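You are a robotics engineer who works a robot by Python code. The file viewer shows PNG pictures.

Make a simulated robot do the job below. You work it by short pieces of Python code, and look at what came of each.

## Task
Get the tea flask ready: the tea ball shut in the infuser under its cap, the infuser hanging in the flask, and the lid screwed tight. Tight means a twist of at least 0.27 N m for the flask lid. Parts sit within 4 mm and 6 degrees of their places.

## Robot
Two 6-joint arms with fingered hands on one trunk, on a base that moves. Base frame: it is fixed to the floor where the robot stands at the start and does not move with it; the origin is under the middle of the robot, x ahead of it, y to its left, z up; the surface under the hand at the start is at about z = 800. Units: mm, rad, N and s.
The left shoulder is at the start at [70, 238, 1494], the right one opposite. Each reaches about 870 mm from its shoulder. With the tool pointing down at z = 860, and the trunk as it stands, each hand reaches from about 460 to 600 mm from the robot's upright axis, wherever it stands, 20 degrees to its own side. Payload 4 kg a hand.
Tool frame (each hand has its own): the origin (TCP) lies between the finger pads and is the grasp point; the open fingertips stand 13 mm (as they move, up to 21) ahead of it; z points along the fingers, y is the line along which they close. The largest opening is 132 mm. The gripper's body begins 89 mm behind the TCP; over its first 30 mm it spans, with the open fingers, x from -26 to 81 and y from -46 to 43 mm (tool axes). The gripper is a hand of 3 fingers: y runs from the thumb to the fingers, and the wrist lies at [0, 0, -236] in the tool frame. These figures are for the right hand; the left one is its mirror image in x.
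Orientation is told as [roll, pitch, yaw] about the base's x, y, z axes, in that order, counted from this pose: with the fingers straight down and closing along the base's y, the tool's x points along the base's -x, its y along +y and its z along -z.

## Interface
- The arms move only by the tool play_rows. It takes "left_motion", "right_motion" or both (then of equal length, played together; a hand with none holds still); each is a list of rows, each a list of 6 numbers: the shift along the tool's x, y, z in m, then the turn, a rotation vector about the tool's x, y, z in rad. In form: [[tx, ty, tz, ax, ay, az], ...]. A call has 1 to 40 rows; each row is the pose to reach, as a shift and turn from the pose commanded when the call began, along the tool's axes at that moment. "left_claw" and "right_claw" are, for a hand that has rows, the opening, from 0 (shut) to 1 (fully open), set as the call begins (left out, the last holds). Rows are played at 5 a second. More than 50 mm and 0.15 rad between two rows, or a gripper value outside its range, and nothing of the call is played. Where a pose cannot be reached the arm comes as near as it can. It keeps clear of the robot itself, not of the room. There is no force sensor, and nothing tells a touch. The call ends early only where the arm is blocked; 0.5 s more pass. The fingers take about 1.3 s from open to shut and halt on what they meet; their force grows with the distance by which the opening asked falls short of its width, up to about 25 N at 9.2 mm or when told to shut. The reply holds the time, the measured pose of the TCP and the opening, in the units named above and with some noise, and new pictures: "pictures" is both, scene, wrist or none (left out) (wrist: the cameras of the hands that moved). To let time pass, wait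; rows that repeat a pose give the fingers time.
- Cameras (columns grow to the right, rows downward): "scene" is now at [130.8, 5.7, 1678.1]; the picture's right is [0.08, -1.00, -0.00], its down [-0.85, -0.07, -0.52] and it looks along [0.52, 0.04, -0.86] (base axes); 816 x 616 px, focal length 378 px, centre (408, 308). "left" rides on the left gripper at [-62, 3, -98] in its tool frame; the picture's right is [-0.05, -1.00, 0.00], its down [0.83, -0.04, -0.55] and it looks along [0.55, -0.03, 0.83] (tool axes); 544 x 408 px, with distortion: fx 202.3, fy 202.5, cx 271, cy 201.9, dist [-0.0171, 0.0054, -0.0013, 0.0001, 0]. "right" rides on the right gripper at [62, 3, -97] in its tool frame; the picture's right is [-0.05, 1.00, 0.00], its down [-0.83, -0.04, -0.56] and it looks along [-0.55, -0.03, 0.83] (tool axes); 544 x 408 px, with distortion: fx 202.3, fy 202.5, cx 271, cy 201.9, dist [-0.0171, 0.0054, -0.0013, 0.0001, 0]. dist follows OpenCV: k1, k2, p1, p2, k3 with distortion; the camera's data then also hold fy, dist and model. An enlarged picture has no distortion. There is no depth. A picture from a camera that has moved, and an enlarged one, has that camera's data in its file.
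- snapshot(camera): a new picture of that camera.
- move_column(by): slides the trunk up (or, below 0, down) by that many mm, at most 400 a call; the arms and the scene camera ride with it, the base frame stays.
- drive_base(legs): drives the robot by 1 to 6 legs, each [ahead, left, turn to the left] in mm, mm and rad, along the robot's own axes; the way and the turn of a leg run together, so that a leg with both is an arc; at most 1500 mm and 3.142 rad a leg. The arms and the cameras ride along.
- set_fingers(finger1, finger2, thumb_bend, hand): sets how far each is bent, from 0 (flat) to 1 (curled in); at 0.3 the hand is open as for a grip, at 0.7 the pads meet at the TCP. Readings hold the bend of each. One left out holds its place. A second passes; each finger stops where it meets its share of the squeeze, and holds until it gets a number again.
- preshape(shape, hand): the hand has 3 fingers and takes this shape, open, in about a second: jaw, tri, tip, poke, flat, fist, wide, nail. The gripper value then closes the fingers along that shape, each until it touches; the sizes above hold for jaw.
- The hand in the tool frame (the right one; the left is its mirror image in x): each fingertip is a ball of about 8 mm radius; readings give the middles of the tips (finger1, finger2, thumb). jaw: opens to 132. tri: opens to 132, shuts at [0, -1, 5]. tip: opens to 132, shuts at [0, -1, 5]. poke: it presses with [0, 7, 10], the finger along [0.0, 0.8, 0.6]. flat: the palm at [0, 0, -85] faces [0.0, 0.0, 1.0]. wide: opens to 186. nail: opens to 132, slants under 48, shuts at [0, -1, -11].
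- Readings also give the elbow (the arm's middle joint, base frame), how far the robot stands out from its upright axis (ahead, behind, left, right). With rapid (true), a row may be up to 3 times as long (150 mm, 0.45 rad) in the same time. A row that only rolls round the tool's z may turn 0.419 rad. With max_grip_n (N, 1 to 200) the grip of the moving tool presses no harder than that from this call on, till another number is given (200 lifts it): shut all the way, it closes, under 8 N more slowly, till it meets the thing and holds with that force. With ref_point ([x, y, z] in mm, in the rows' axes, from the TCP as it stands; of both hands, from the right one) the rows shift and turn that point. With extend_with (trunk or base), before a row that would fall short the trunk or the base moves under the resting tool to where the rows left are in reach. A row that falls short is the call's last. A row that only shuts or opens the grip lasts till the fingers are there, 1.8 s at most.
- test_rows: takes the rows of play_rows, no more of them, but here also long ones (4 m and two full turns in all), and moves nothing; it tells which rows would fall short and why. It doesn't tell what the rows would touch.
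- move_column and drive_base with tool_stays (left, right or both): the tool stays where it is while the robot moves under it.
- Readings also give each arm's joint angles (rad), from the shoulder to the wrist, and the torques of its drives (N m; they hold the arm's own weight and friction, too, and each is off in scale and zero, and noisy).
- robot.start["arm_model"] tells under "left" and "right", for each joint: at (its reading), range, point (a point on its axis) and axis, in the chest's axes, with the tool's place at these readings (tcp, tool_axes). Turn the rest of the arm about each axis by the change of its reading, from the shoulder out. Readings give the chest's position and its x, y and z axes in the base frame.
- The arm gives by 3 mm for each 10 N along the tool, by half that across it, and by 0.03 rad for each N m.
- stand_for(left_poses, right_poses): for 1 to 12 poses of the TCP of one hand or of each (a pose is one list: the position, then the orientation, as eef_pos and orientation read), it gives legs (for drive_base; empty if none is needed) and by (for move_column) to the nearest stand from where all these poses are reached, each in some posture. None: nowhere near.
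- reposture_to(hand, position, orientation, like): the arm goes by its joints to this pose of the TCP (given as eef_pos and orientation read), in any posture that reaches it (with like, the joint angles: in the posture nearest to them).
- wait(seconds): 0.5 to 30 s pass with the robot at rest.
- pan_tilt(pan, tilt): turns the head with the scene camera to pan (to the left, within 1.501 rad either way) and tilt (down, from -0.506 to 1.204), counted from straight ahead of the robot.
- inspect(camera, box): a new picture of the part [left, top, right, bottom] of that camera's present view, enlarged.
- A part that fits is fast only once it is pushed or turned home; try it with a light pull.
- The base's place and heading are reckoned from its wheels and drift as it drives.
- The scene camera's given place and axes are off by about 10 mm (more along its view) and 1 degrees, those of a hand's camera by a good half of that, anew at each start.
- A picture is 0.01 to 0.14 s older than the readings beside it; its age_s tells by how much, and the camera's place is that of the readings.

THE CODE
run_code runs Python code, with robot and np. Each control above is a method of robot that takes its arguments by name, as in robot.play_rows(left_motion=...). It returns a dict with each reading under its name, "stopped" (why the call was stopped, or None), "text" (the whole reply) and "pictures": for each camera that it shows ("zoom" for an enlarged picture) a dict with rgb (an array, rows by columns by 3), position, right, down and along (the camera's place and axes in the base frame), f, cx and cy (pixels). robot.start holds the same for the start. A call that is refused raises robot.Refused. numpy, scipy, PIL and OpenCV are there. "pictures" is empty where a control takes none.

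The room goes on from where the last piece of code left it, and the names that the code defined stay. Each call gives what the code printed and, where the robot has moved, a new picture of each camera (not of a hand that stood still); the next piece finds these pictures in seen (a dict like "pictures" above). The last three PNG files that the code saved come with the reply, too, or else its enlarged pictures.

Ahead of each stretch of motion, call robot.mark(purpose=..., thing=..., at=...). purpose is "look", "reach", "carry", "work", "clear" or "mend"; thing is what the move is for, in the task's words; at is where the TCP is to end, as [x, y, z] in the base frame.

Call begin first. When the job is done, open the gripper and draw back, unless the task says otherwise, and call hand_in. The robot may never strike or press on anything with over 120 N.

Request:
begin()

```text
The code runs in /workdir/runs/start0.
t: 0.0
left_eef_pos: [530.2, 161.5, 986.0]
left_orientation: [0.0, 0.002, 0.001]
left_grip_width: 132.0
left_shape: jaw
left_bend: [0.3, 0.3, 0.3]
left_fingertips: [[-12.0, 74.2, 4.9], [11.8, 73.5, 4.9], [0.6, -74.7, 3.7]]
left_joint angles: [0.367, -0.183, 0.0, 1.337, -0.173, -1.705, 1.614]
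left_joint torques: [16.28, -2.07, -0.3, 4.79, -0.07, 0.08, -0.01]
left_elbow: [211.1, 176.6, 1209.2]
right_eef_pos: [580.6, -217.1, 1119.5]
right_orientation: [0.0, 0.001, 0.0]
right_grip_width: 131.5
right_shape: jaw
right_bend: [0.3, 0.3, 0.3]
right_fingertips: [[12.5, 74.3, 5.4], [-11.3, 74.5, 5.1], [0.2, -74.8, 3.9]]
right_joint angles: [0.616, -0.049, 0.0, 1.395, -0.044, -2.011, -1.562]
right_joint torques: [15.11, -1.44, -0.17, 6.13, -0.03, -0.06, -0.02]
right_elbow: [278.8, -223.1, 1249.9]
trunk travel left (down, up): [-940.0, 0.0]
robot x, y, heading: [4.2, 1.6, -0.001]
stands out: [621.0, 235.0, 301.0, 304.0]
chest position: [4.4, -1.0, 1494.2]
chest axes: [[1.0, 0.0, -0.003], [0.0, 1.0, 0.0002], [0.003, -0.0002, 1.0]]
head pan, tilt: [0.08, 1.023]
at 0 s; pictures: scene, right, left
```

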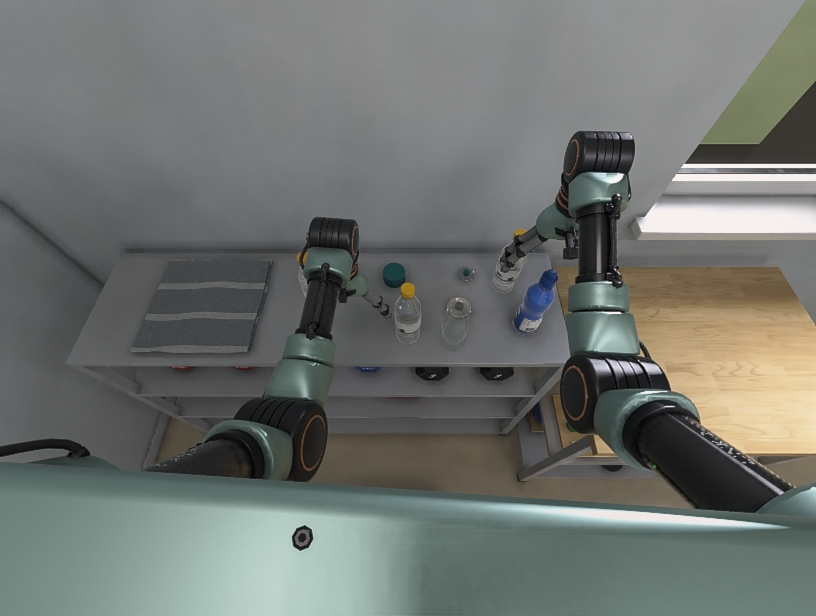

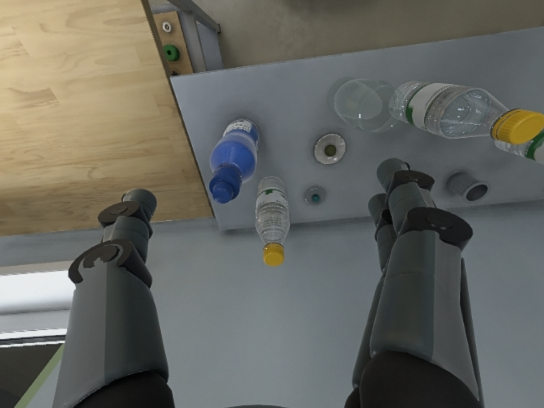

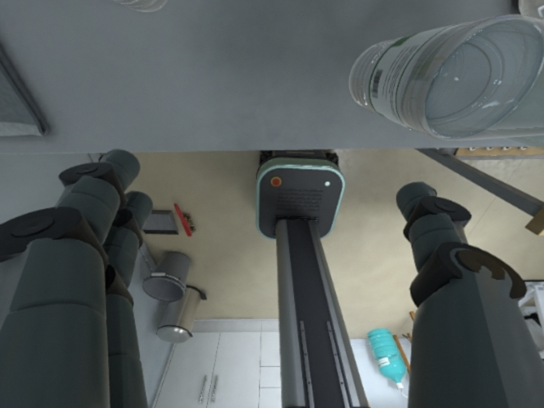

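```python
from PIL import Image
import json
print({k:v for k,v in robot.start.items() if k not in('pictures','text')})
for k,p in robot.start['pictures'].items():
    print(k,{a:b for a,b in p.items() if a!='rgb'})
r=robot.inspect(camera='scene',box=[280,220,580,370])
Image.fromarray(r['pictures']['zoom']['rgb']).save('a.png')
print({a:b for a,b in r['pictures']['zoom'].items() if a!='rgb'}, r['pictures']['zoom']['rgb'].shape)
r=robot.inspect(camera='right',box=[280,60,420,220])
Image.fromarray(r['pictures']['zoom']['rgb']).save('b.png')
r=robot.inspect(camera='right',box=[400,60,544,220])
Image.fromarray(r['pictures']['zoom']['rgb']).save('c.png')
```

```text
{'stopped': None, 't': 0.0, 'left_eef_pos': [530.2, 161.5, 986.0], 'left_orientation': [0.0, 0.002, 0.001], 'left_grip_width': 132.0, 'left_shape': 'jaw', 'left_bend': [0.3, 0.3, 0.3], 'left_fingertips': [[-12.0, 74.2, 4.9], [11.8, 73.5, 4.9], [0.6, -74.7, 3.7]], 'left_joint angles': [0.367, -0.183, 0.0, 1.337, -0.173, -1.705, 1.614], 'left_joint torques': [16.28, -2.07, -0.3, 4.79, -0.07, 0.08, -0.01], 'left_elbow': [211.1, 176.6, 1209.2], 'right_eef_pos': [580.6, -217.1, 1119.5], 'right_orientation': [0.0, 0.001, 0.0], 'right_grip_width': 131.5, 'right_shape': 'jaw', 'right_bend': [0.3, 0.3, 0.3], 'right_fingertips': [[12.5, 74.3, 5.4], [-11.3, 74.5, 5.1], [0.2, -74.8, 3.9]], 'right_joint angles': [0.616, -0.049, 0.0, 1.395, -0.044, -2.011, -1.562], 'right_joint torques': [15.11, -1.44, -0.17, 6.13, -0.03, -0.06, -0.02], 'right_elbow': [278.8, -223.1, 1249.9], 'trunk travel left (down, up)': [-940.0, 0.0], 'robot x, y, heading': [4.2, 1.6, -0.001], 'stands out': [621.0, 235.0, 301.0, 304.0], 'chest position': [4.4, -1.0, 1494.2], 'chest axes': [[1.0, 0.0, -0.003], [0.0, 1.0, 0.0002], [0.003, -0.0002, 1.0]], 'head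 pan, tilt': [0.08, 1.023], 'arm_model': {'left': {'at': [0.36669, -0.18274, 0.0, 1.33675, -0.17209, -1.70519, 1.61373], 'range': [[-1.15192, 2.96706], [-0.40143, 2.56563], [0.0, 0.0], [0.03491, 2.51327], [-2.86234, 2.86234], [-2.00713, 2.00713], [-3.00197, 3.00197]], 'point': [[65.6, 168.1, 0.6], [65.6, 237.9, 0.6], [99.7, 220.4, -87.6], [207.3, 179.6, -282.5], [311.1, 170.1, -297.7], [523.3, 161.0, -267.9], [523.6, 161.0, -322.9]], 'axis': [[0.0, -1.0, 0.0002], [0.9325, 0.0001, 0.3612], [0.0, 0.0, 0.0], [-0.0657, -0.9833, 0.1696], [-0.9894, 0.0421, -0.1388], [-0.0425, -0.9991, 0.0], [-0.0048, 0.0002, 1.0]], 'slides': [False, False, False, False, False, False, False], 'tcp': [524.5, 161.0, -504.3], 'tool_axes': [[-1.0, -0.0004, -0.0048], [-0.0004, 1.0, -0.0002], [0.0048, -0.0002, -1.0]]}, 'right': {'at': [0.6168, -0.04835, 0.0, 1.39522, -0.04363, -2.01027, -1.56155], 'range': [[-1.15192, 2.96706], [-0.40143, 2.56563], [0.0, 0.0], [0.03491, 2.51327], [-2.86234, 2.86234], [-2.00713, 2.00713], [-3.00197, 3.00197]], 'point': [[65.6, -167.6, 0.7], [65.6, -237.4, 0.7], [121.4, -232.8, -77.5], [275.9, -221.9, -242.6], [379.9, -219.7, -226.2], [573.5, -217.8, -134.0], [573.8, -217.8, -189.0]], 'axis': [[0.0, -1.0, 0.0002], [-0.8141, -0.0001, -0.5808], [0.0, 0.0, 0.0], [0.0281, -0.9988, -0.0392], [0.9029, 0.0085, 0.4298], [0.0094, -1.0, 0.0002], [0.0049, -0.0001, -1.0]], 'slides': [False, False, False, False, False, False, False], 'tcp': [574.7, -217.8, -370.3], 'tool_axes': [[-1.0, -0.0001, -0.0049], [-0.0001, 1.0, -0.0001], [0.0049, -0.0001, -1.0]]}}}
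scene {'position': array([ 130.8,    5.7, 1678.1]), 'right': array([ 7.940e-02, -9.968e-01, -4.000e-04]), 'down': array([-0.8527, -0.0677, -0.5181]), 'along': array([ 0.5164,  0.0415, -0.8553]), 'f': 378.0, 'cx': 408.0, 'cy': 308.0, 'age_s': 0.014}
right {'position': array([ 520. , -214. , 1217.3]), 'right': array([5.150e-02, 9.987e-01, 9.000e-04]), 'down': array([ 0.8313, -0.0435,  0.5541]), 'along': array([ 0.5533, -0.0278, -0.8324]), 'f': 202.3, 'cx': 271.0, 'cy': 201.9, 'fy': 202.5, 'dist': array([-0.0171,  0.0054, -0.0013,  0.0001,  0.    ]), 'model': 'radial', 'age_s': 0.037}
left {'position': array([ 592.3,  163.3, 1082.4]), 'right': array([ 0.0525, -0.9986, -0.    ]), 'down': array([-0.8299, -0.0436,  0.5562]), 'along': array([-0.5554, -0.0292, -0.831 ]), 'f': 202.3, 'cx': 271.0, 'cy': 201.9, 'fy': 202.5, 'dist': array([-0.0171,  0.0054, -0.0013,  0.0001,  0.    ]), 'model': 'radial', 'age_s': 0.018}
{'position': array([ 130.8,    5.7, 1678.1]), 'right': array([ 7.940e-02, -9.968e-01, -4.000e-04]), 'down': array([-0.8527, -0.0677, -0.5181]), 'along': array([ 0.5164,  0.0415, -0.8553]), 'f': 1028.3, 'cx': 348.2, 'cy': 343.4, 'age_s': 0.014} (616, 816, 3)
at 0 s; pictures: a.png, b.png, c.png
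```

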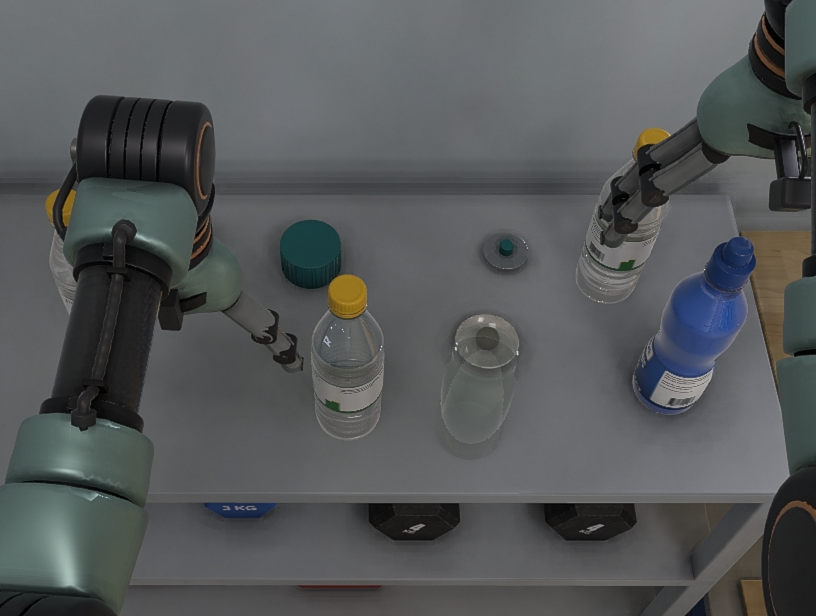

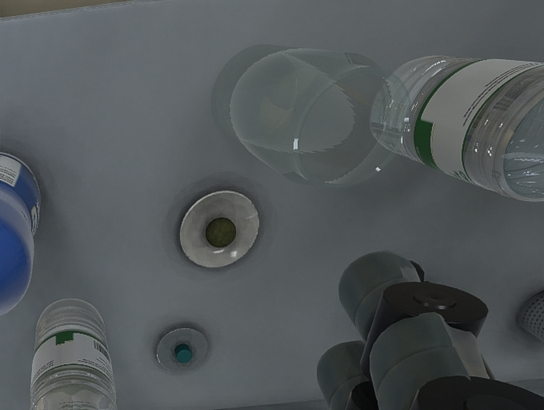

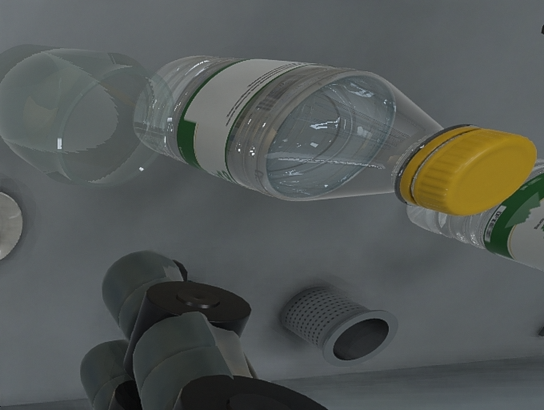

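```python
Z={}
def zoom(cam,box,name):
    r=robot.inspect(camera=cam,box=box)
    p=r['pictures']['zoom']; Z[name]=p
    Image.fromarray(p['rgb']).save(name+'.png')
    print(name,p['f'],p['cx'],p['cy'],p['rgb'].shape)
    return p
zoom('scene',[420,255,556,358],'s1')
zoom('scene',[340,250,476,353],'s2')
zoom('right',[430,150,520,218],'r1')
```

```text
s1 2260.9 -70.4 317.0 (616, 816, 3)
s2 2260.9 408.0 346.9 (616, 816, 3)
r1 1195.0 -946.7 309.3 (410, 544, 3)
at 0 s; pictures: s1.png, s2.png, r1.png
```

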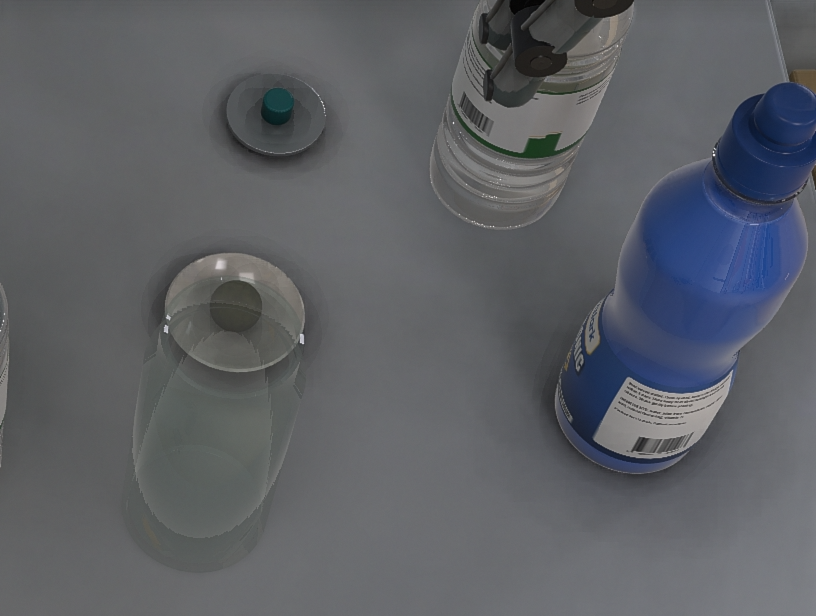

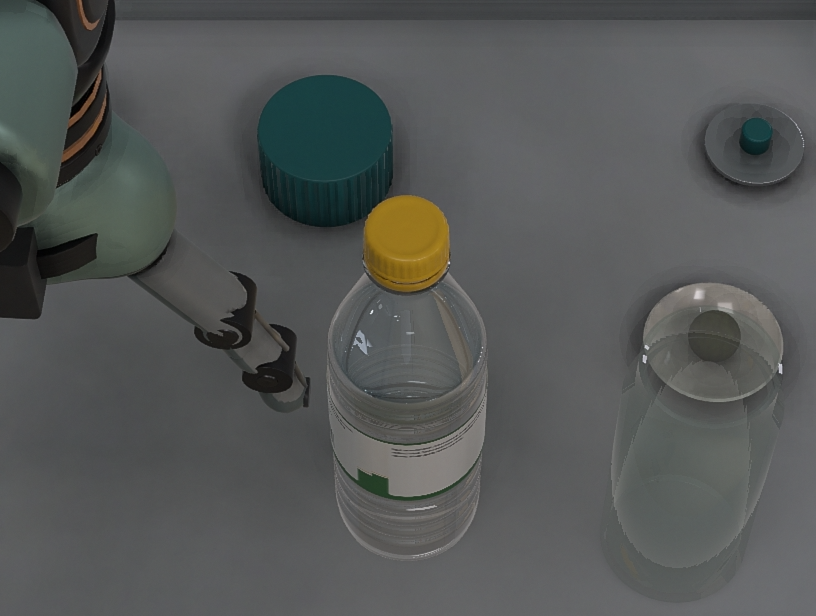

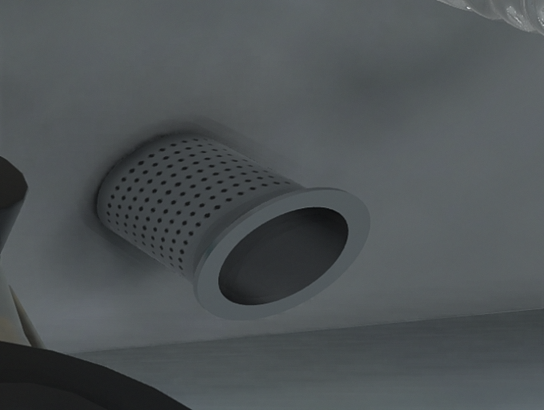

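```python
zoom('right',[285,125,375,215],'r2')
zoom('right',[320,65,420,140],'r3')
zoom('left',[60,0,544,160],'l1')
```

```text
r2 917.8 3.1 349.6 (410, 544, 3)
r3 1086.0 -263.7 740.7 (410, 544, 3)
l1 224.6 237.1 234.5 (410, 544, 3)
at 0 s; pictures: r2.png, r3.png, l1.png
```

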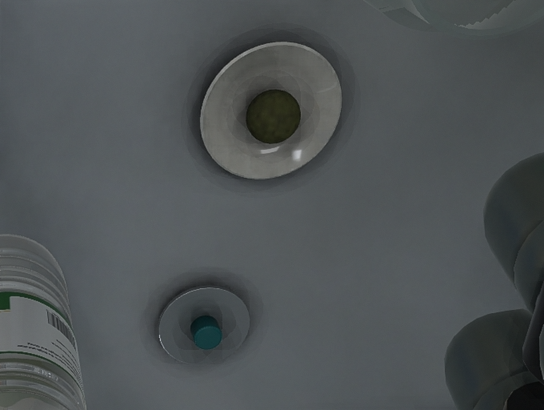

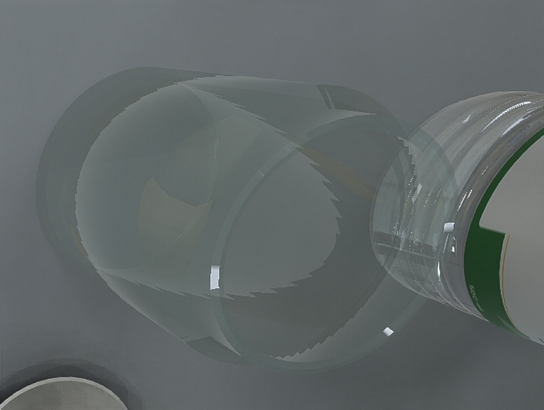

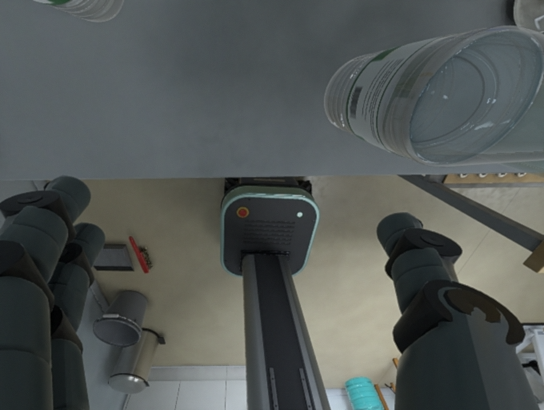

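```python
import cv2
from scipy.spatial.transform import Rotation as Rot
from scipy.optimize import least_squares
np.set_printoptions(precision=2,suppress=True,linewidth=150)
def ray(p,u,v):
    if 'dist' in p and p['dist'] is not None:
        K=np.array([[p['f'],0,p['cx']],[0,p.get('fy',p['f']),p['cy']],[0,0,1.]])
        x,y=cv2.undistortPoints(np.array([[[u,v]]],float),K,np.array(p['dist'],float))[0,0]
    else:
        x=(u-p['cx'])/p['f']; y=(v-p['cy'])/p.get('fy',p['f'])
    d=x*np.array(p['right'])+y*np.array(p['down'])+np.array(p['along'])
    return np.array(p['position'],float),d/np.linalg.norm(d)
def proj(p,X):
    X=np.atleast_2d(X).astype(float)-p['position']
    c=np.stack([X@p['right'],X@p['down'],X@p['along']],1)
    x=c[:,0]/c[:,2];y=c[:,1]/c[:,2]
    if 'dist' in p and p['dist'] is not None:
        k1,k2,p1,p2,k3=p['dist'];r2=x*x+y*y
        f=1+k1*r2+k2*r2**2+k3*r2**3
        x,y=x*f+2*p1*x*y+p2*(r2+2*x*x),y*f+p1*(r2+2*y*y)+2*p2*x*y
    return np.stack([p['f']*x+p['cx'],p.get('fy',p['f'])*y+p['cy']],1)
def onz(p,u,v,z):
    o,d=ray(p,u,v); return o+d*(z-o[2])/d[2]
def tri(*obs):
    A=np.zeros((3,3));b=np.zeros(3);rs=[ray(*o) for o in obs]
    for o,d in rs:
        M=np.eye(3)-np.outer(d,d);A+=M;b+=M@o
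    X=np.linalg.solve(A,b)
    return X,[round(float(np.linalg.norm(np.cross(X-o,d))),1) for o,d in rs]
S=robot.start['pictures']
print('ball',tri((Z['s1'],236,305),(Z['r2'],273,116)))
print('knob top',tri((Z['s1'],278,100),(Z['r2'],207,335)))
print('cap',tri((Z['s1'],276,113),(Z['r2'],204,325)))
print('dish rim',tri((Z['s1'],235,312),(Z['r2'],271,110)))
print('bottle cap',tri((S['scene'],408,289),(S['right'],524,126)))
print('bottle2 cap',tri((S['scene'],520,231),(S['right'],274,257)))
print('blue cap',tri((S['scene'],551,274),(S['right'],223,193)))
for z in (790,800,810):
  print(z,'shelf corner fr',onz(S['scene'],569,366,z),onz(S['right'],171,77,z))
  print(z,'shelf corner back',onz(S['scene'],549,252,z),onz(S['right'],219,229,z))
  print(' lid base',onz(Z['s2'],328,172,z),'inf base',onz(Z['r1'],165,192,z),'flask base',onz(Z['s1'],197,505,z),onz(Z['r3'],133,180,z))
```

```text
ball (array([677.35, -92.18, 796.32]), [3.3, 3.3])
knob top (array([ 808.52, -112.22,  780.68]), [1.9, 1.9])
cap (array([ 807.2 , -112.4 ,  771.91]), [1.8, 1.8])
dish rim (array([675.86, -92.27, 792.45]), [3.4, 3.4])
bottle cap (array([ 583.04,   41.8 , 1005.71]), [1.1, 1.1])
bottle2 cap (array([ 811.38, -223.25,  963.01]), [0.0, 0.0])
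blue cap (array([ 652.06, -276.4 ,  997.81]), [5.7, 5.7])
790 shelf corner fr [ 529.16 -368.03  790.  ] [ 524.33 -394.89  790.  ]
790 shelf corner back [ 897.61 -359.59  790.  ] [ 887.17 -377.88  790.  ]
 lid base [762.18  95.04 790.  ] inf base [770.61 222.75 790.  ] flask base [580.46 -75.38 790.  ] [574.61 -76.63 790.  ]
800 shelf corner fr [ 524.67 -363.82  800.  ] [ 524.23 -390.66  800.  ]
800 shelf corner back [ 888.97 -355.48  800.  ] [ 878.58 -374.04  800.  ]
 lid base [755.07  94.04 800.  ] inf base [764.75 212.53 800.  ] flask base [575.39 -74.47 800.  ] [573.34 -79.84 800.  ]
810 shelf corner fr [ 520.19 -359.61  810.  ] [ 524.13 -386.42  810.  ]
810 shelf corner back [ 880.34 -351.37  810.  ] [ 869.99 -370.21  810.  ]
 lid base [747.96  93.03 810.  ] inf base [758.88 202.31 810.  ] flask base [570.33 -73.55 810.  ] [572.06 -83.06 810.  ]
at 0 s; pictures: none, as the robot has not moved
```

```python
AM=robot.start['arm_model']
R0=np.diag([-1.,1.,-1.])
def Rof(rpy): return Rot.from_euler('xyz',rpy).as_matrix()@R0
def rpy_of(R): return Rot.from_matrix(R@R0.T).as_euler('xyz')
def rodr(a,t):
    K=np.array([[0,-a[2],a[1]],[a[2],0,-a[0]],[-a[1],a[0],0]]);return np.eye(3)+np.sin(t)*K+(1-np.cos(t))*K@K
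def fk(h,q,full=False):
    m=AM[h];R=np.eye(3);t=np.zeros(3);pts=[]
    for i in range(7):
        a=np.array(m['axis'][i]);p=np.array(m['point'][i]);pts.append(R@p+t)
        if np.linalg.norm(a)<.5: continue
        Ri=rodr(a/np.linalg.norm(a),q[i]-m['at'][i]); t=R@(p-Ri@p)+t; R=R@Ri
    P=R@np.array(m['tcp'])+t; Rt=R@np.array(m['tool_axes']).T
    return (P,Rt,np.array(pts)) if full else (P,Rt)
IDX=[0,1,3,4,5,6]
def ik(h,P,R,chest,q0=None):
    m=AM[h];q0=np.array(m['at'] if q0 is None else q0,float);rg=np.array(m['range'])[IDX]
    Pc=np.array(P)-chest
    def f(x):
        q=np.zeros(7);q[IDX]=x;p,r=fk(h,q)
        return np.r_[p-Pc,200*Rot.from_matrix(r@R.T).as_rotvec()]
    s=least_squares(f,np.clip(q0[IDX],rg[:,0]+1e-3,rg[:,1]-1e-3),bounds=(rg[:,0],rg[:,1]),xtol=1e-5,ftol=1e-5,max_nfev=60)
    q=np.zeros(7);q[IDX]=s.x
    return q,np.linalg.norm(s.fun),np.min(np.minimum(s.x-rg[:,0],rg[:,1]-s.x))
print(fk('left',AM['left']['at']))
print('base front',onz(S['left'],300,158,300),onz(S['left'],300,158,200),onz(S['left'],300,150,100),onz(S['left'],300,150,0))
for bx,by,dz in [(200,50,-100),(250,50,-100),(200,50,-150),(250,50,-150),(250,100,-150),(250,0,-150)]:
    ch=np.array([bx,by,1494+dz]);print('stand',bx,by,dz)
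    for h in('right','left'):
        out=[]
        for n,P in dict(ball=(675,-92,815),cap=(785,-108,815),inf=(765,212,865),infhi=(765,212,1000),lid=(755,94,825),flask=(575,-77,950),flaskhi=(575,-77,1030)).items():
            q,e,mg=ik(h,P,Rof([0,0,0]),ch); out.append(f'{n}:{e:.0f}/{mg:.2f}')
        print('  ',h,' '.join(out))
```

```text
(array([ 524.5,  161. , -504.3]), array([[-1., -0.,  0.],
       [-0.,  1., -0.],
       [-0., -0., -1.]]))
base front [289.79  29.31 300.  ] [251.12  12.18 200.  ] [254.17   0.57 100.  ] [219.75 -15.99   0.  ]
stand 200 50 -100
   right ball:0/0.18 cap:0/0.27 inf:98/0.00 infhi:106/0.00 lid:21/0.00 flask:19/0.00 flaskhi:51/0.00
   left ball:91/0.00 cap:101/0.00 inf:0/0.25 infhi:0/0.05 lid:0/0.07 flask:157/0.00 flaskhi:175/0.00
stand 250 50 -100
   right ball:0/0.14 cap:0/0.25 inf:103/0.00 infhi:121/0.00 lid:32/0.00 flask:30/0.00 flaskhi:58/0.00
   left ball:104/0.00 cap:96/0.00 inf:0/0.23 infhi:6/0.00 lid:0/0.01 flask:174/0.00 flaskhi:194/0.00
stand 200 50 -150
   right ball:0/0.15 cap:0/0.26 inf:100/0.00 infhi:110/0.00 lid:25/0.00 flask:35/0.00 flaskhi:79/0.00
   left ball:101/0.00 cap:97/0.00 inf:0/0.24 infhi:17/0.00 lid:0/0.03 flask:168/0.00 flaskhi:190/0.00
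stand 250 50 -150
   right ball:0/0.10 cap:0/0.23 inf:109/0.00 infhi:127/0.00 lid:50/0.00 flask:44/0.00 flaskhi:84/0.00
   left ball:118/0.00 cap:98/0.00 inf:0/0.21 infhi:31/0.00 lid:9/0.00 flask:186/0.00 flaskhi:209/0.00
stand 250 100 -150
   right ball:0/0.26 cap:0/0.34 inf:82/0.00 infhi:104/0.00 lid:27/0.00 flask:19/0.00 flaskhi:67/0.00
   left ball:143/0.00 cap:131/0.00 inf:0/0.09 infhi:23/0.00 lid:33/0.00 flask:213/0.00 flaskhi:234/0.00
stand 250 0 -150
   right ball:8/0.00 cap:0/0.13 inf:140/0.00 infhi:155/0.00 lid:68/0.00 flask:73/0.00 flaskhi:106/0.00
   left ball:100/0.00 cap:66/0.00 inf:0/0.19 infhi:40/0.00 lid:0/0.06 flask:159/0.00 flaskhi:183/0.00
at 0 s; pictures: none, as the robot has not moved
```

```python
zoom('left',[220,110,380,260],'l2')
zoom('scene',[460,340,816,520],'s3')
zoom('left',[380,100,544,260],'l3')
```

```text
l2 549.9 192.4 250.5 (410, 544, 3)
s3 866.5 -119.2 28.4 (616, 816, 3)
l3 511.8 -165.9 259.4 (410, 544, 3)
at 0 s; pictures: l2.png, s3.png, l3.png
```

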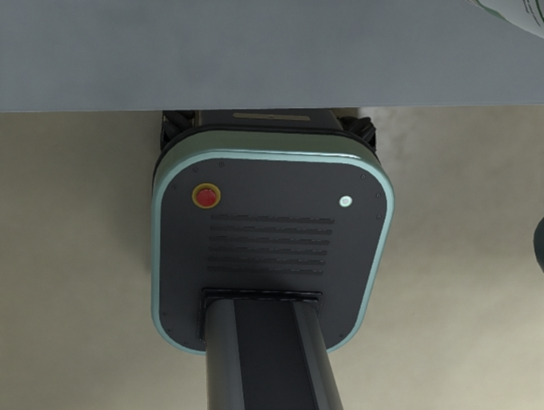

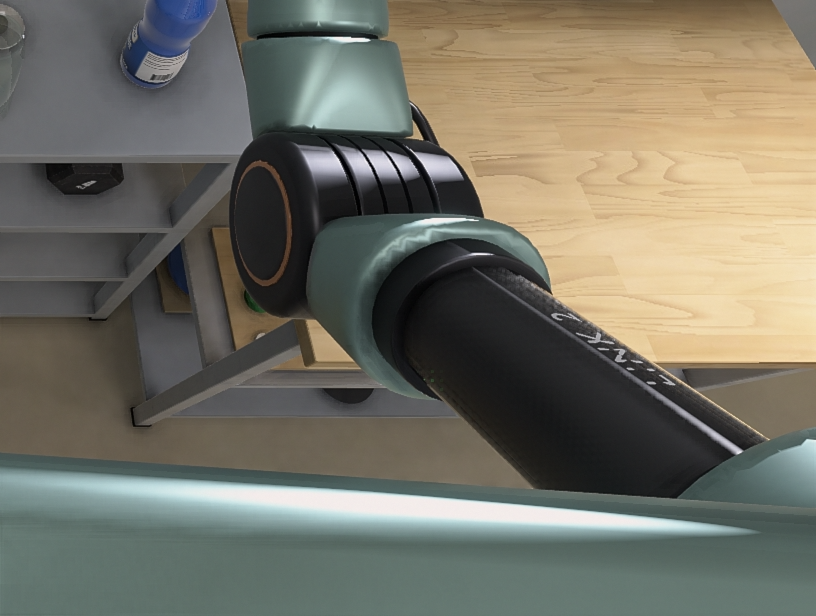

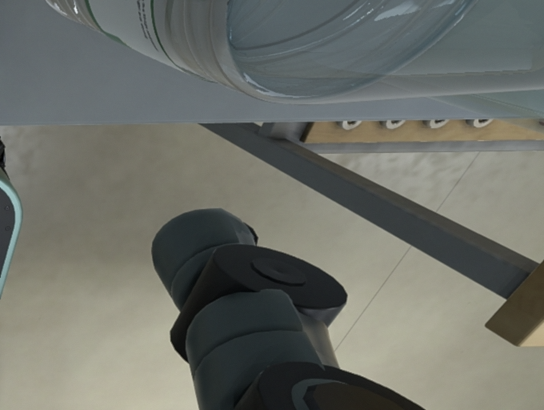

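```python
for z in (300,350,400):
  print(z,[onz(Z['l2'],u,v,z).round() for u,v in [(275,152),(153,220),(393,215),(152,310),(362,310),(215,352)]])
print('wheels',onz(Z['l2'],163,125,70),onz(Z['l2'],375,130,70))
print('table leg foot',onz(Z['s3'],140,426,0),onz(Z['s3'],152,426,0),'shelf foot',onz(Z['s3'],98,320,0),onz(Z['s3'],10,318,0))
print('table corner',tri((Z['s3'],305,368),(Z['l3'],485,325)))
for z in (750,800): print(onz(Z['s3'],305,366,z),onz(Z['s3'],800,365,z),onz(Z['l3'],485,325,z))
print('shelf front',[onz(S['left'],u,v,800) for u,v in [(10,153),(250,150),(530,146)]],[onz(S['scene'],u,v,800) for u,v in [(70,364),(400,365)]])
print('wall',[onz(S['scene'],u,v,800) for u,v in [(130,252),(400,252)]])
print('bottle C', tri((S['scene'],303,259),(S['right'],560,150)), onz(S['left'],140,3,800), onz(S['right'],505,143,800))
print('bottle A base',onz(S['left'],375,78,800),onz(Z['s2'],408,500,800),onz(S['right'],405,103,800))
```

```text
300 [array([257.,  19., 300.]), array([126., 204., 300.]), array([ 157., -189.,  300.]), array([-67., 203., 300.]), array([ -46., -184.,  300.]), array([-167.,   79.,  300.])]
350 [array([278.,  28., 350.]), array([156., 201., 350.]), array([ 185., -167.,  350.]), array([-24., 201., 350.]), array([  -5., -162.,  350.]), array([-118.,   85.,  350.])]
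400 [array([300.,  38., 400.]), array([186., 199., 400.]), array([ 212., -144.,  400.]), array([ 18., 198., 400.]), array([  35., -139.,  400.]), array([-70.,  90., 400.])]
wheels [202.53 199.38  70.  ] [ 213.95 -209.88   70.  ]
table leg foot [ 359.35 -436.01    0.  ] [ 361.04 -457.2     0.  ] shelf foot [ 537.14 -370.98    0.  ] [ 527.68 -206.      0.  ]
table corner (array([ 327.41, -412.77,  745.35]), [2.2, 2.2])
[ 326.58 -409.36  750.  ] [ 367.34 -909.44  750.  ] [ 331.96 -407.59  750.  ]
[ 316.03 -387.    800.  ] [ 354.6  -860.14  800.  ] [ 371.12 -321.72  800.  ]
shelf front [array([468.63, 539.58, 800.  ]), array([491.33, 188.16, 800.  ]), array([ 518.54, -212.63,  800.  ])] [array([431.52, 875.4 , 800.  ]), array([494.05,  54.98, 800.  ])]
wall [array([790.1 , 890.99, 800.  ]), array([853.83,  87.61, 800.  ])]
bottle C (array([697.87, 317.92, 882.94]), [35.4, 35.4]) [639.87 299.76 800.  ] [675.57 270.95 800.  ]
bottle A base [588.08  38.3  800.  ] [583.13  42.11 800.  ] [587.75  35.54 800.  ]
at 0 s; pictures: none, as the robot has not moved
```

```python
def Rz(a): return Rot.from_euler('z',a).as_matrix()
def ikw(h,P,R,stand,q0=None):
    bx,by,hd,dz=stand
    Pl=Rz(-hd)@(np.array(P,float)-[bx,by,0])
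    return ik(h,Pl,Rz(-hd)@R,np.array([0,0,1490+dz]),q0)
def fkw(h,q,stand):
    bx,by,hd,dz=stand;P,R,pts=fk(h,q,True)
    return (pts+[0,0,1490+dz])@Rz(hd).T+[bx,by,0]
PTS=dict(ball=(675,-92,812),cap=(785,-108,812),inf=(765,212,862),infhi=(765,212,920),lid=(755,94,825),flask=(575,-77,945),flaskhi=(575,-77,1015))
for st in [(190,-150,0,-100),(190,-150,0,-150),(190,-150,0,-200),(170,-130,-.15,-150),(170,-130,-.15,-200),(170,-50,-.3,-150),(170,-50,-.3,-200),(190,-150,0,0),(170,-130,-.15,0)]:
    out=[]
    for n,P in PTS.items():
        q,e,mg=ikw('left',P,Rof([0,0,0]),st); out.append(f'{n}:{e:.0f}/{mg:.2f}/el{fkw("left",q,st)[3][2]:.0f}')
    print(st,' '.join(out))
```

```text
(190, -150, 0, -100) ball:0/0.02/el1115 cap:15/0.10/el1221 inf:0/0.51/el1150 infhi:0/0.32/el1148 lid:0/0.41/el1131 flask:47/0.00/el1097 flaskhi:69/0.00/el1096
(190, -150, 0, -150) ball:7/0.00/el1066 cap:0/0.08/el1166 inf:0/0.34/el1098 infhi:0/0.18/el1103 lid:0/0.39/el1076 flask:61/0.00/el1046 flaskhi:93/0.00/el1045
(190, -150, 0, -200) ball:18/0.00/el1020 cap:0/0.05/el1091 inf:0/0.20/el1052 infhi:0/0.05/el1063 lid:0/0.23/el1027 flask:83/0.00/el995 flaskhi:118/0.00/el995
(170, -130, -0.15, -150) ball:0/0.10/el1055 cap:0/0.19/el1137 inf:0/0.33/el1093 infhi:0/0.18/el1102 lid:0/0.36/el1068 flask:37/0.00/el1046 flaskhi:75/0.00/el1045
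(170, -130, -0.15, -200) ball:0/0.06/el1009 cap:0/0.17/el1075 inf:0/0.20/el1050 infhi:0/0.05/el1063 lid:0/0.21/el1020 flask:64/0.00/el996 flaskhi:102/0.00/el995
(170, -50, -0.3, -150) ball:0/0.09/el1056 cap:0/0.21/el1132 inf:0/0.29/el1078 infhi:0/0.15/el1090 lid:0/0.32/el1053 flask:47/0.00/el1047 flaskhi:82/0.00/el1046
(170, -50, -0.3, -200) ball:0/0.05/el1011 cap:0/0.20/el1071 inf:0/0.16/el1039 infhi:0/0.03/el1054 lid:0/0.17/el1007 flask:71/0.00/el996 flaskhi:108/0.00/el996
(190, -150, 0, 0) ball:0/0.11/el1246 cap:60/0.13/el1282 inf:12/0.15/el1295 infhi:0/0.61/el1261 lid:15/0.15/el1278 flask:26/0.00/el1195 flaskhi:42/0.00/el1196
(170, -130, -0.15, 0) ball:0/0.19/el1227 cap:53/0.15/el1280 inf:2/0.15/el1293 infhi:0/0.63/el1246 lid:6/0.15/el1276 flask:2/0.00/el1194 flaskhi:17/0.00/el1195
at 0 s; pictures: none, as the robot has not moved
```

```python
import itertools,time
def base_clear(bx,by,hd):
    # rounded rectangle, front 270, half width 210, corner r 70
    cs=np.array([[200,140,0],[200,-140,0],[-130,-140,0]])@Rz(hd).T+[bx,by,0]
    n=np.array([np.cos(.075),np.sin(.075)])
    shelf=min((np.array([500,0])-c[:2])@n-70 for c in cs)
    tab=min(np.hypot(max(0,327-c[0]),max(0,c[1]+410))-70 for c in list(cs)+[(cs[1]+cs[2])/2])
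    return shelf,tab
t0=time.time()
res=[]
for bx,by,hd in itertools.product([110,140,170],[-170,-130,-90],[-.15,-.3,-.45]):
    sc,tb=base_clear(bx,by,hd)
    if min(sc,tb)<25: continue
    out=[]
    for n,dz in [('flaskhi',0),('flask',0),('cap',-150),('ball',-150),('lid',-100),('lid',0),('inf',-100)]:
        st=(bx,by,hd,dz);q,e,mg=ikw('left',PTS[n],Rof([0,0,0]),st); out.append(f'{n}:{e:.0f}/{mg:.2f}')
    print((bx,by,hd),round(sc),round(tb),' '.join(out))
print(time.time()-t0)
```

```text
(110, -170, -0.45) 88 31 flaskhi:0/0.11 flask:0/0.32 cap:0/0.51 ball:0/0.32 lid:0/0.62 lid:9/0.15 inf:0/0.65
(110, -130, -0.15) 102 49 flaskhi:0/0.03 flask:0/0.09 cap:26/0.15 ball:0/0.17 lid:0/0.33 lid:41/0.15 inf:0/0.28
(110, -130, -0.3) 91 40 flaskhi:0/0.11 flask:0/0.25 cap:3/0.15 ball:0/0.32 lid:0/0.62 lid:22/0.15 inf:0/0.59
(110, -130, -0.45) 85 49 flaskhi:0/0.08 flask:0/0.30 cap:0/0.53 ball:0/0.32 lid:0/0.59 lid:6/0.15 inf:0/0.60
(110, -90, -0.15) 99 87 flaskhi:15/0.00 flask:0/0.00 cap:35/0.15 ball:0/0.10 lid:0/0.27 lid:42/0.15 inf:0/0.46
(110, -90, -0.3) 88 74 flaskhi:0/0.10 flask:0/0.15 cap:12/0.15 ball:0/0.25 lid:0/0.61 lid:22/0.15 inf:0/0.55
(110, -90, -0.45) 82 75 flaskhi:0/0.09 flask:0/0.31 cap:0/0.47 ball:0/0.33 lid:0/0.57 lid:5/0.15 inf:0/0.56
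(140, -130, -0.15) 73 42 flaskhi:6/0.00 flask:0/0.04 cap:8/0.15 ball:0/0.14 lid:0/0.54 lid:24/0.15 inf:0/0.56
(140, -130, -0.45) 55 25 flaskhi:0/0.08 flask:0/0.30 cap:0/0.46 ball:0/0.29 lid:0/0.56 lid:0/0.57 inf:0/0.60
(140, -90, -0.15) 70 82 flaskhi:27/0.00 flask:11/0.00 cap:18/0.15 ball:0/0.07 lid:0/0.46 lid:25/0.15 inf:0/0.53
(140, -90, -0.3) 58 63 flaskhi:0/0.03 flask:0/0.10 cap:0/0.30 ball:0/0.21 lid:0/0.53 lid:5/0.15 inf:0/0.49
(140, -90, -0.45) 52 57 flaskhi:0/0.09 flask:0/0.27 cap:0/0.45 ball:0/0.30 lid:0/0.53 lid:0/0.59 inf:0/0.55
(170, -130, -0.15) 43 42 flaskhi:17/0.00 flask:2/0.00 cap:0/0.19 ball:0/0.10 lid:0/0.53 lid:6/0.15 inf:0/0.48
(170, -90, -0.15) 40 82 flaskhi:38/0.00 flask:22/0.00 cap:1/0.14 ball:0/0.02 lid:0/0.46 lid:7/0.15 inf:0/0.45
(170, -90, -0.3) 28 57 flaskhi:9/0.00 flask:0/0.04 cap:0/0.27 ball:0/0.17 lid:0/0.48 lid:0/0.59 inf:0/0.46
2.036592721939087
at 0 s; pictures: none, as the robot has not moved
```

```python
def Rside(az,tilt,camup=True):
    z=np.array([np.cos(az)*np.cos(tilt),np.sin(az)*np.cos(tilt),-np.sin(tilt)])
    up=np.array([0,0,1.]);x=up-z*(up@z);x/=np.linalg.norm(x)
    if not camup:x=-x
    return np.stack([x,np.cross(z,x),z],1)
seeds=[[0.3,-0.1,0,1.0,a,b,c] for a in(-1.5,0,1.5) for b in(-1,1) for c in(-1.5,1.5)]
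for st in [(125,-100,-.45,-100),(125,-100,-.35,-100),(125,-100,-.35,-50),(125,-100,-.35,-150)]:
    print(st,'left',[f'{ikw("left",(575,-77,z),Rof([0,0,0]),st)[1]:.0f}/{ikw("left",(575,-77,z),Rof([0,0,0]),st)[2]:.2f}' for z in(930,970,1015)])
    for az in (0.6,0.9,1.2):
      for tilt in(0,.25,.5):
        out=[]
        for cu in(True,False):
            best=min((ikw('right',(575,-77,860),Rside(az,tilt,cu),st,s) for s in seeds[::1]),key=lambda r:(round(r[1]),-r[2]))
            out.append(f'{best[1]:.0f}/{best[2]:.2f} {best[0].round(1)}')
        print('  ',az,tilt,out)
```

```text
(125, -100, -0.45, -100) left ['0/0.04', '15/0.00', '34/0.00']
   0.6 0 ['11/0.00 [ 0.2 -0.4  0.   0.4 -1.2  1.   1.9]', '10/0.00 [ 0.4 -0.4  0.   0.  -1.   1.1 -1.4]']
   0.6 0.25 ['40/0.00 [ 0.  -0.4  0.   0.8  1.5 -0.9 -0.8]', '40/0.00 [ 0.  -0.4  0.   0.8  1.5 -0.9  2.3]']
   0.6 0.5 ['69/0.00 [ 0.  -0.4  0.   0.9  1.2 -0.9 -0.4]', '69/0.00 [ 0.  -0.4  0.   0.9 -2.   0.9 -0.4]']
   0.9 0 ['0/0.04 [ 0.4 -0.4  0.   0.2 -1.4  1.1  2.1]', '0/0.04 [ 0.4 -0.4  0.   0.2 -1.4  1.1 -1.1]']
   0.9 0.25 ['15/0.00 [ 0.1 -0.4  0.   0.8 -1.9  1.   2.6]', '15/0.00 [ 0.1 -0.4  0.   0.8  1.2 -1.   2.6]']
   0.9 0.5 ['45/0.00 [ 0.1 -0.4  0.   0.9  1.  -1.  -0.4]', '45/0.00 [ 0.1 -0.4  0.   0.9 -2.2  1.  -0.4]']
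   1.2 0 ['22/0.06 [ 0.5 -0.3  0.   0.2 -1.7  1.2  2.3]', '22/0.06 [ 0.5 -0.3  0.   0.2 -1.7  1.2 -0.9]']
   1.2 0.25 ['0/0.02 [ 0.3 -0.4  0.   0.6 -2.   1.2  2.6]', '0/0.02 [ 0.3 -0.4  0.   0.5 -2.   1.2 -0.6]']
   1.2 0.5 ['25/0.00 [ 0.3 -0.4  0.   0.7  0.9 -1.2 -0.4]', '25/0.00 [ 0.3 -0.4  0.   0.7 -2.3  1.2 -0.4]']
(125, -100, -0.35, -100) left ['0/0.08', '6/0.00', '25/0.00']
   0.6 0 ['0/0.00 [-0.  -0.4  0.   0.8 -1.3  0.9  2.1]', '0/0.00 [-0.  -0.4  0.   0.8 -1.3  0.9 -1.1]']
   0.6 0.25 ['27/0.00 [-0.1 -0.4  0.   1.   1.5 -0.8 -0.7]', '27/0.00 [-0.1 -0.4  0.   1.   1.5 -0.8  2.5]']
   0.6 0.5 ['54/0.00 [-0.1 -0.4  0.   1.1  1.1 -0.8 -0.3]', '54/0.00 [-0.1 -0.4  0.   1.1 -2.1  0.8 -0.3]']
   0.9 0 ['0/0.08 [ 0.2 -0.3  0.   0.6 -1.5  1.1  2.3]', '0/0.08 [ 0.2 -0.3  0.   0.6 -1.5  1.1 -0.9]']
   0.9 0.25 ['0/0.00 [-0.  -0.4  0.   1.  -2.   1.   2.7]', '0/0.00 [-0.  -0.4  0.   1.  -2.   1.  -0.4]']
   0.9 0.5 ['28/0.00 [ 0.  -0.4  0.   1.1  0.9 -1.  -0.2]', '28/0.00 [ 0.  -0.4  0.   1.1 -2.3  1.  -0.2]']
   1.2 0 ['12/0.12 [ 0.5 -0.3  0.   0.2 -1.6  1.2  2.2]', '12/0.12 [ 0.5 -0.3  0.   0.2 -1.6  1.2 -0.9]']
   1.2 0.25 ['0/0.07 [ 0.2 -0.3  0.   0.8 -2.   1.2  2.7]', '0/0.07 [ 0.2 -0.3  0.   0.8 -2.   1.2 -0.5]']
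   1.2 0.5 ['7/0.00 [ 0.1 -0.4  0.   1.   0.8 -1.2 -0.2]', '7/0.00 [ 0.1 -0.4  0.   1.  -2.4  1.2 -0.2]']
(125, -100, -0.35, -50) left ['0/0.18', '0/0.10', '4/0.00']
   0.6 0 ['12/0.05 [ 0.3 -0.4  0.   0.2 -1.   1.   1.7]', '12/0.05 [ 0.3 -0.4  0.   0.2 -1.   1.  -1.4]']
   0.6 0.25 ['5/0.00 [-0.  -0.4  0.   0.8 -1.5  0.7  2.2]', '5/0.00 [-0.  -0.4  0.   0.8  1.6 -0.7  2.2]']
   0.6 0.5 ['34/0.00 [-0.  -0.4  0.   0.9 -1.9  0.7  2.7]', '34/0.00 [-0.  -0.4  0.   0.9 -1.9  0.7 -0.5]']
   0.9 0 ['21/0.10 [ 0.3 -0.3  0.   0.2 -1.3  1.   2. ]', '21/0.10 [ 0.3 -0.3  0.   0.2 -1.3  1.  -1.1]']
   0.9 0.25 ['0/0.06 [ 0.2 -0.3  0.   0.6 -1.7  0.9  2.4]', '0/0.06 [ 0.2 -0.3  0.   0.6 -1.7  0.9 -0.7]']
   0.9 0.5 ['9/0.00 [ 0.  -0.4  0.   0.9 -2.2  0.9  2.8]', '9/0.00 [ 0.  -0.4  0.   0.9  0.9 -0.9  2.8]']
   1.2 0 ['40/0.13 [ 0.4 -0.3  0.   0.2 -1.6  1.1  2.2]', '40/0.13 [ 0.4 -0.3  0.   0.2 -1.6  1.1 -0.9]']
   1.2 0.25 ['9/0.11 [ 0.5 -0.3  0.   0.2 -1.8  1.   2.3]', '9/0.11 [ 0.5 -0.3  0.   0.2 -1.8  1.  -0.8]']
   1.2 0.5 ['0/0.04 [ 0.3 -0.4  0.   0.7  0.9 -1.1 -0.4]', '0/0.04 [ 0.3 -0.4  0.   0.7  0.9 -1.1  2.8]']
(125, -100, -0.35, -150) left ['11/0.00', '27/0.00', '53/0.00']
   0.6 0 ['22/0.00 [-0.1 -0.4  0.   1.   1.7 -1.  -0.9]', '22/0.00 [-0.1 -0.4  0.   1.  -1.4  1.  -0.9]']
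   0.6 0.25 ['48/0.00 [-0.1 -0.4  0.   1.2  1.3 -0.9 -0.5]', '47/0.00 [-0.1 -0.4  0.   1.2 -1.8  0.9 -0.5]']
   0.6 0.5 ['73/0.00 [-0.1 -0.4  0.   1.3  1.  -1.  -0.2]', '73/0.00 [-0.1 -0.4  0.   1.3 -2.1  1.  -0.2]']
   0.9 0 ['0/0.02 [-0.  -0.4  0.   1.  -1.7  1.1  2.5]', '0/0.02 [-0.  -0.4  0.   1.  -1.7  1.1 -0.6]']
   0.9 0.25 ['19/0.00 [-0.1 -0.4  0.   1.2  1.1 -1.1 -0.3]', '19/0.00 [-0.1 -0.4  0.   1.2 -2.   1.1 -0.3]']
   0.9 0.5 ['46/0.00 [-0.  -0.4  0.   1.3  0.9 -1.2 -0.1]', '46/0.00 [-0.  -0.4  0.   1.3 -2.3  1.2 -0.1]']
   1.2 0 ['0/0.09 [ 0.3 -0.3  0.   0.7 -1.8  1.3  2.6]', '0/0.09 [ 0.3 -0.3  0.   0.7 -1.8  1.3 -0.6]']
   1.2 0.25 ['0/0.02 [ 0.1 -0.4  0.   1.1 -2.2  1.3  2.9]', '0/0.02 [ 0.1 -0.4  0.   1.1 -2.2  1.3 -0.3]']
   1.2 0.5 ['24/0.00 [ 0.1 -0.4  0.   1.2  0.8 -1.4 -0.2]', '24/0.00 [ 0.1 -0.4  0.   1.2 -2.4  1.4 -0.2]']
at 0 s; pictures: none, as the robot has not moved
```

```python
def enh(p,name,crop=None,scale=1,lo=1,hi=99,pts=None):
    a=p['rgb'].astype(np.float32)
    x0=y0=0
    if crop: x0,y0,x1,y1=crop; a=a[y0:y1,x0:x1]
    a=cv2.GaussianBlur(a,(0,0),0.7)
    l,h=np.percentile(a,lo),np.percentile(a,hi)
    a=np.clip((a-l)/(h-l)*255,0,255).astype(np.uint8)
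    a=cv2.resize(a,None,fx=scale,fy=scale,interpolation=cv2.INTER_CUBIC)
    if pts is not None:
        for u,v in pts: cv2.circle(a,(int(round((u-x0+.5)*scale-.5)),int(round((v-y0+.5)*scale-.5))),1,(255,0,0),-1)
    Image.fromarray(a).save(name+'.png')
enh(Z['s1'],'e1',(100,240,340,590),3,3,93)
enh(Z['r3'],'e2',(20,40,480,390),2,3,93)
print(tri((Z['s1'],234,338),(Z['r3'],338,240)))
print(tri((Z['s1'],197,510),(Z['r3'],133,180)))
```

```text
(array([571.84, -75.07, 943.66]), [2.3, 2.3])
(array([575.5 , -76.19, 792.3 ]), [1.6, 1.6])
at 0 s; pictures: e1.png, e2.png
```

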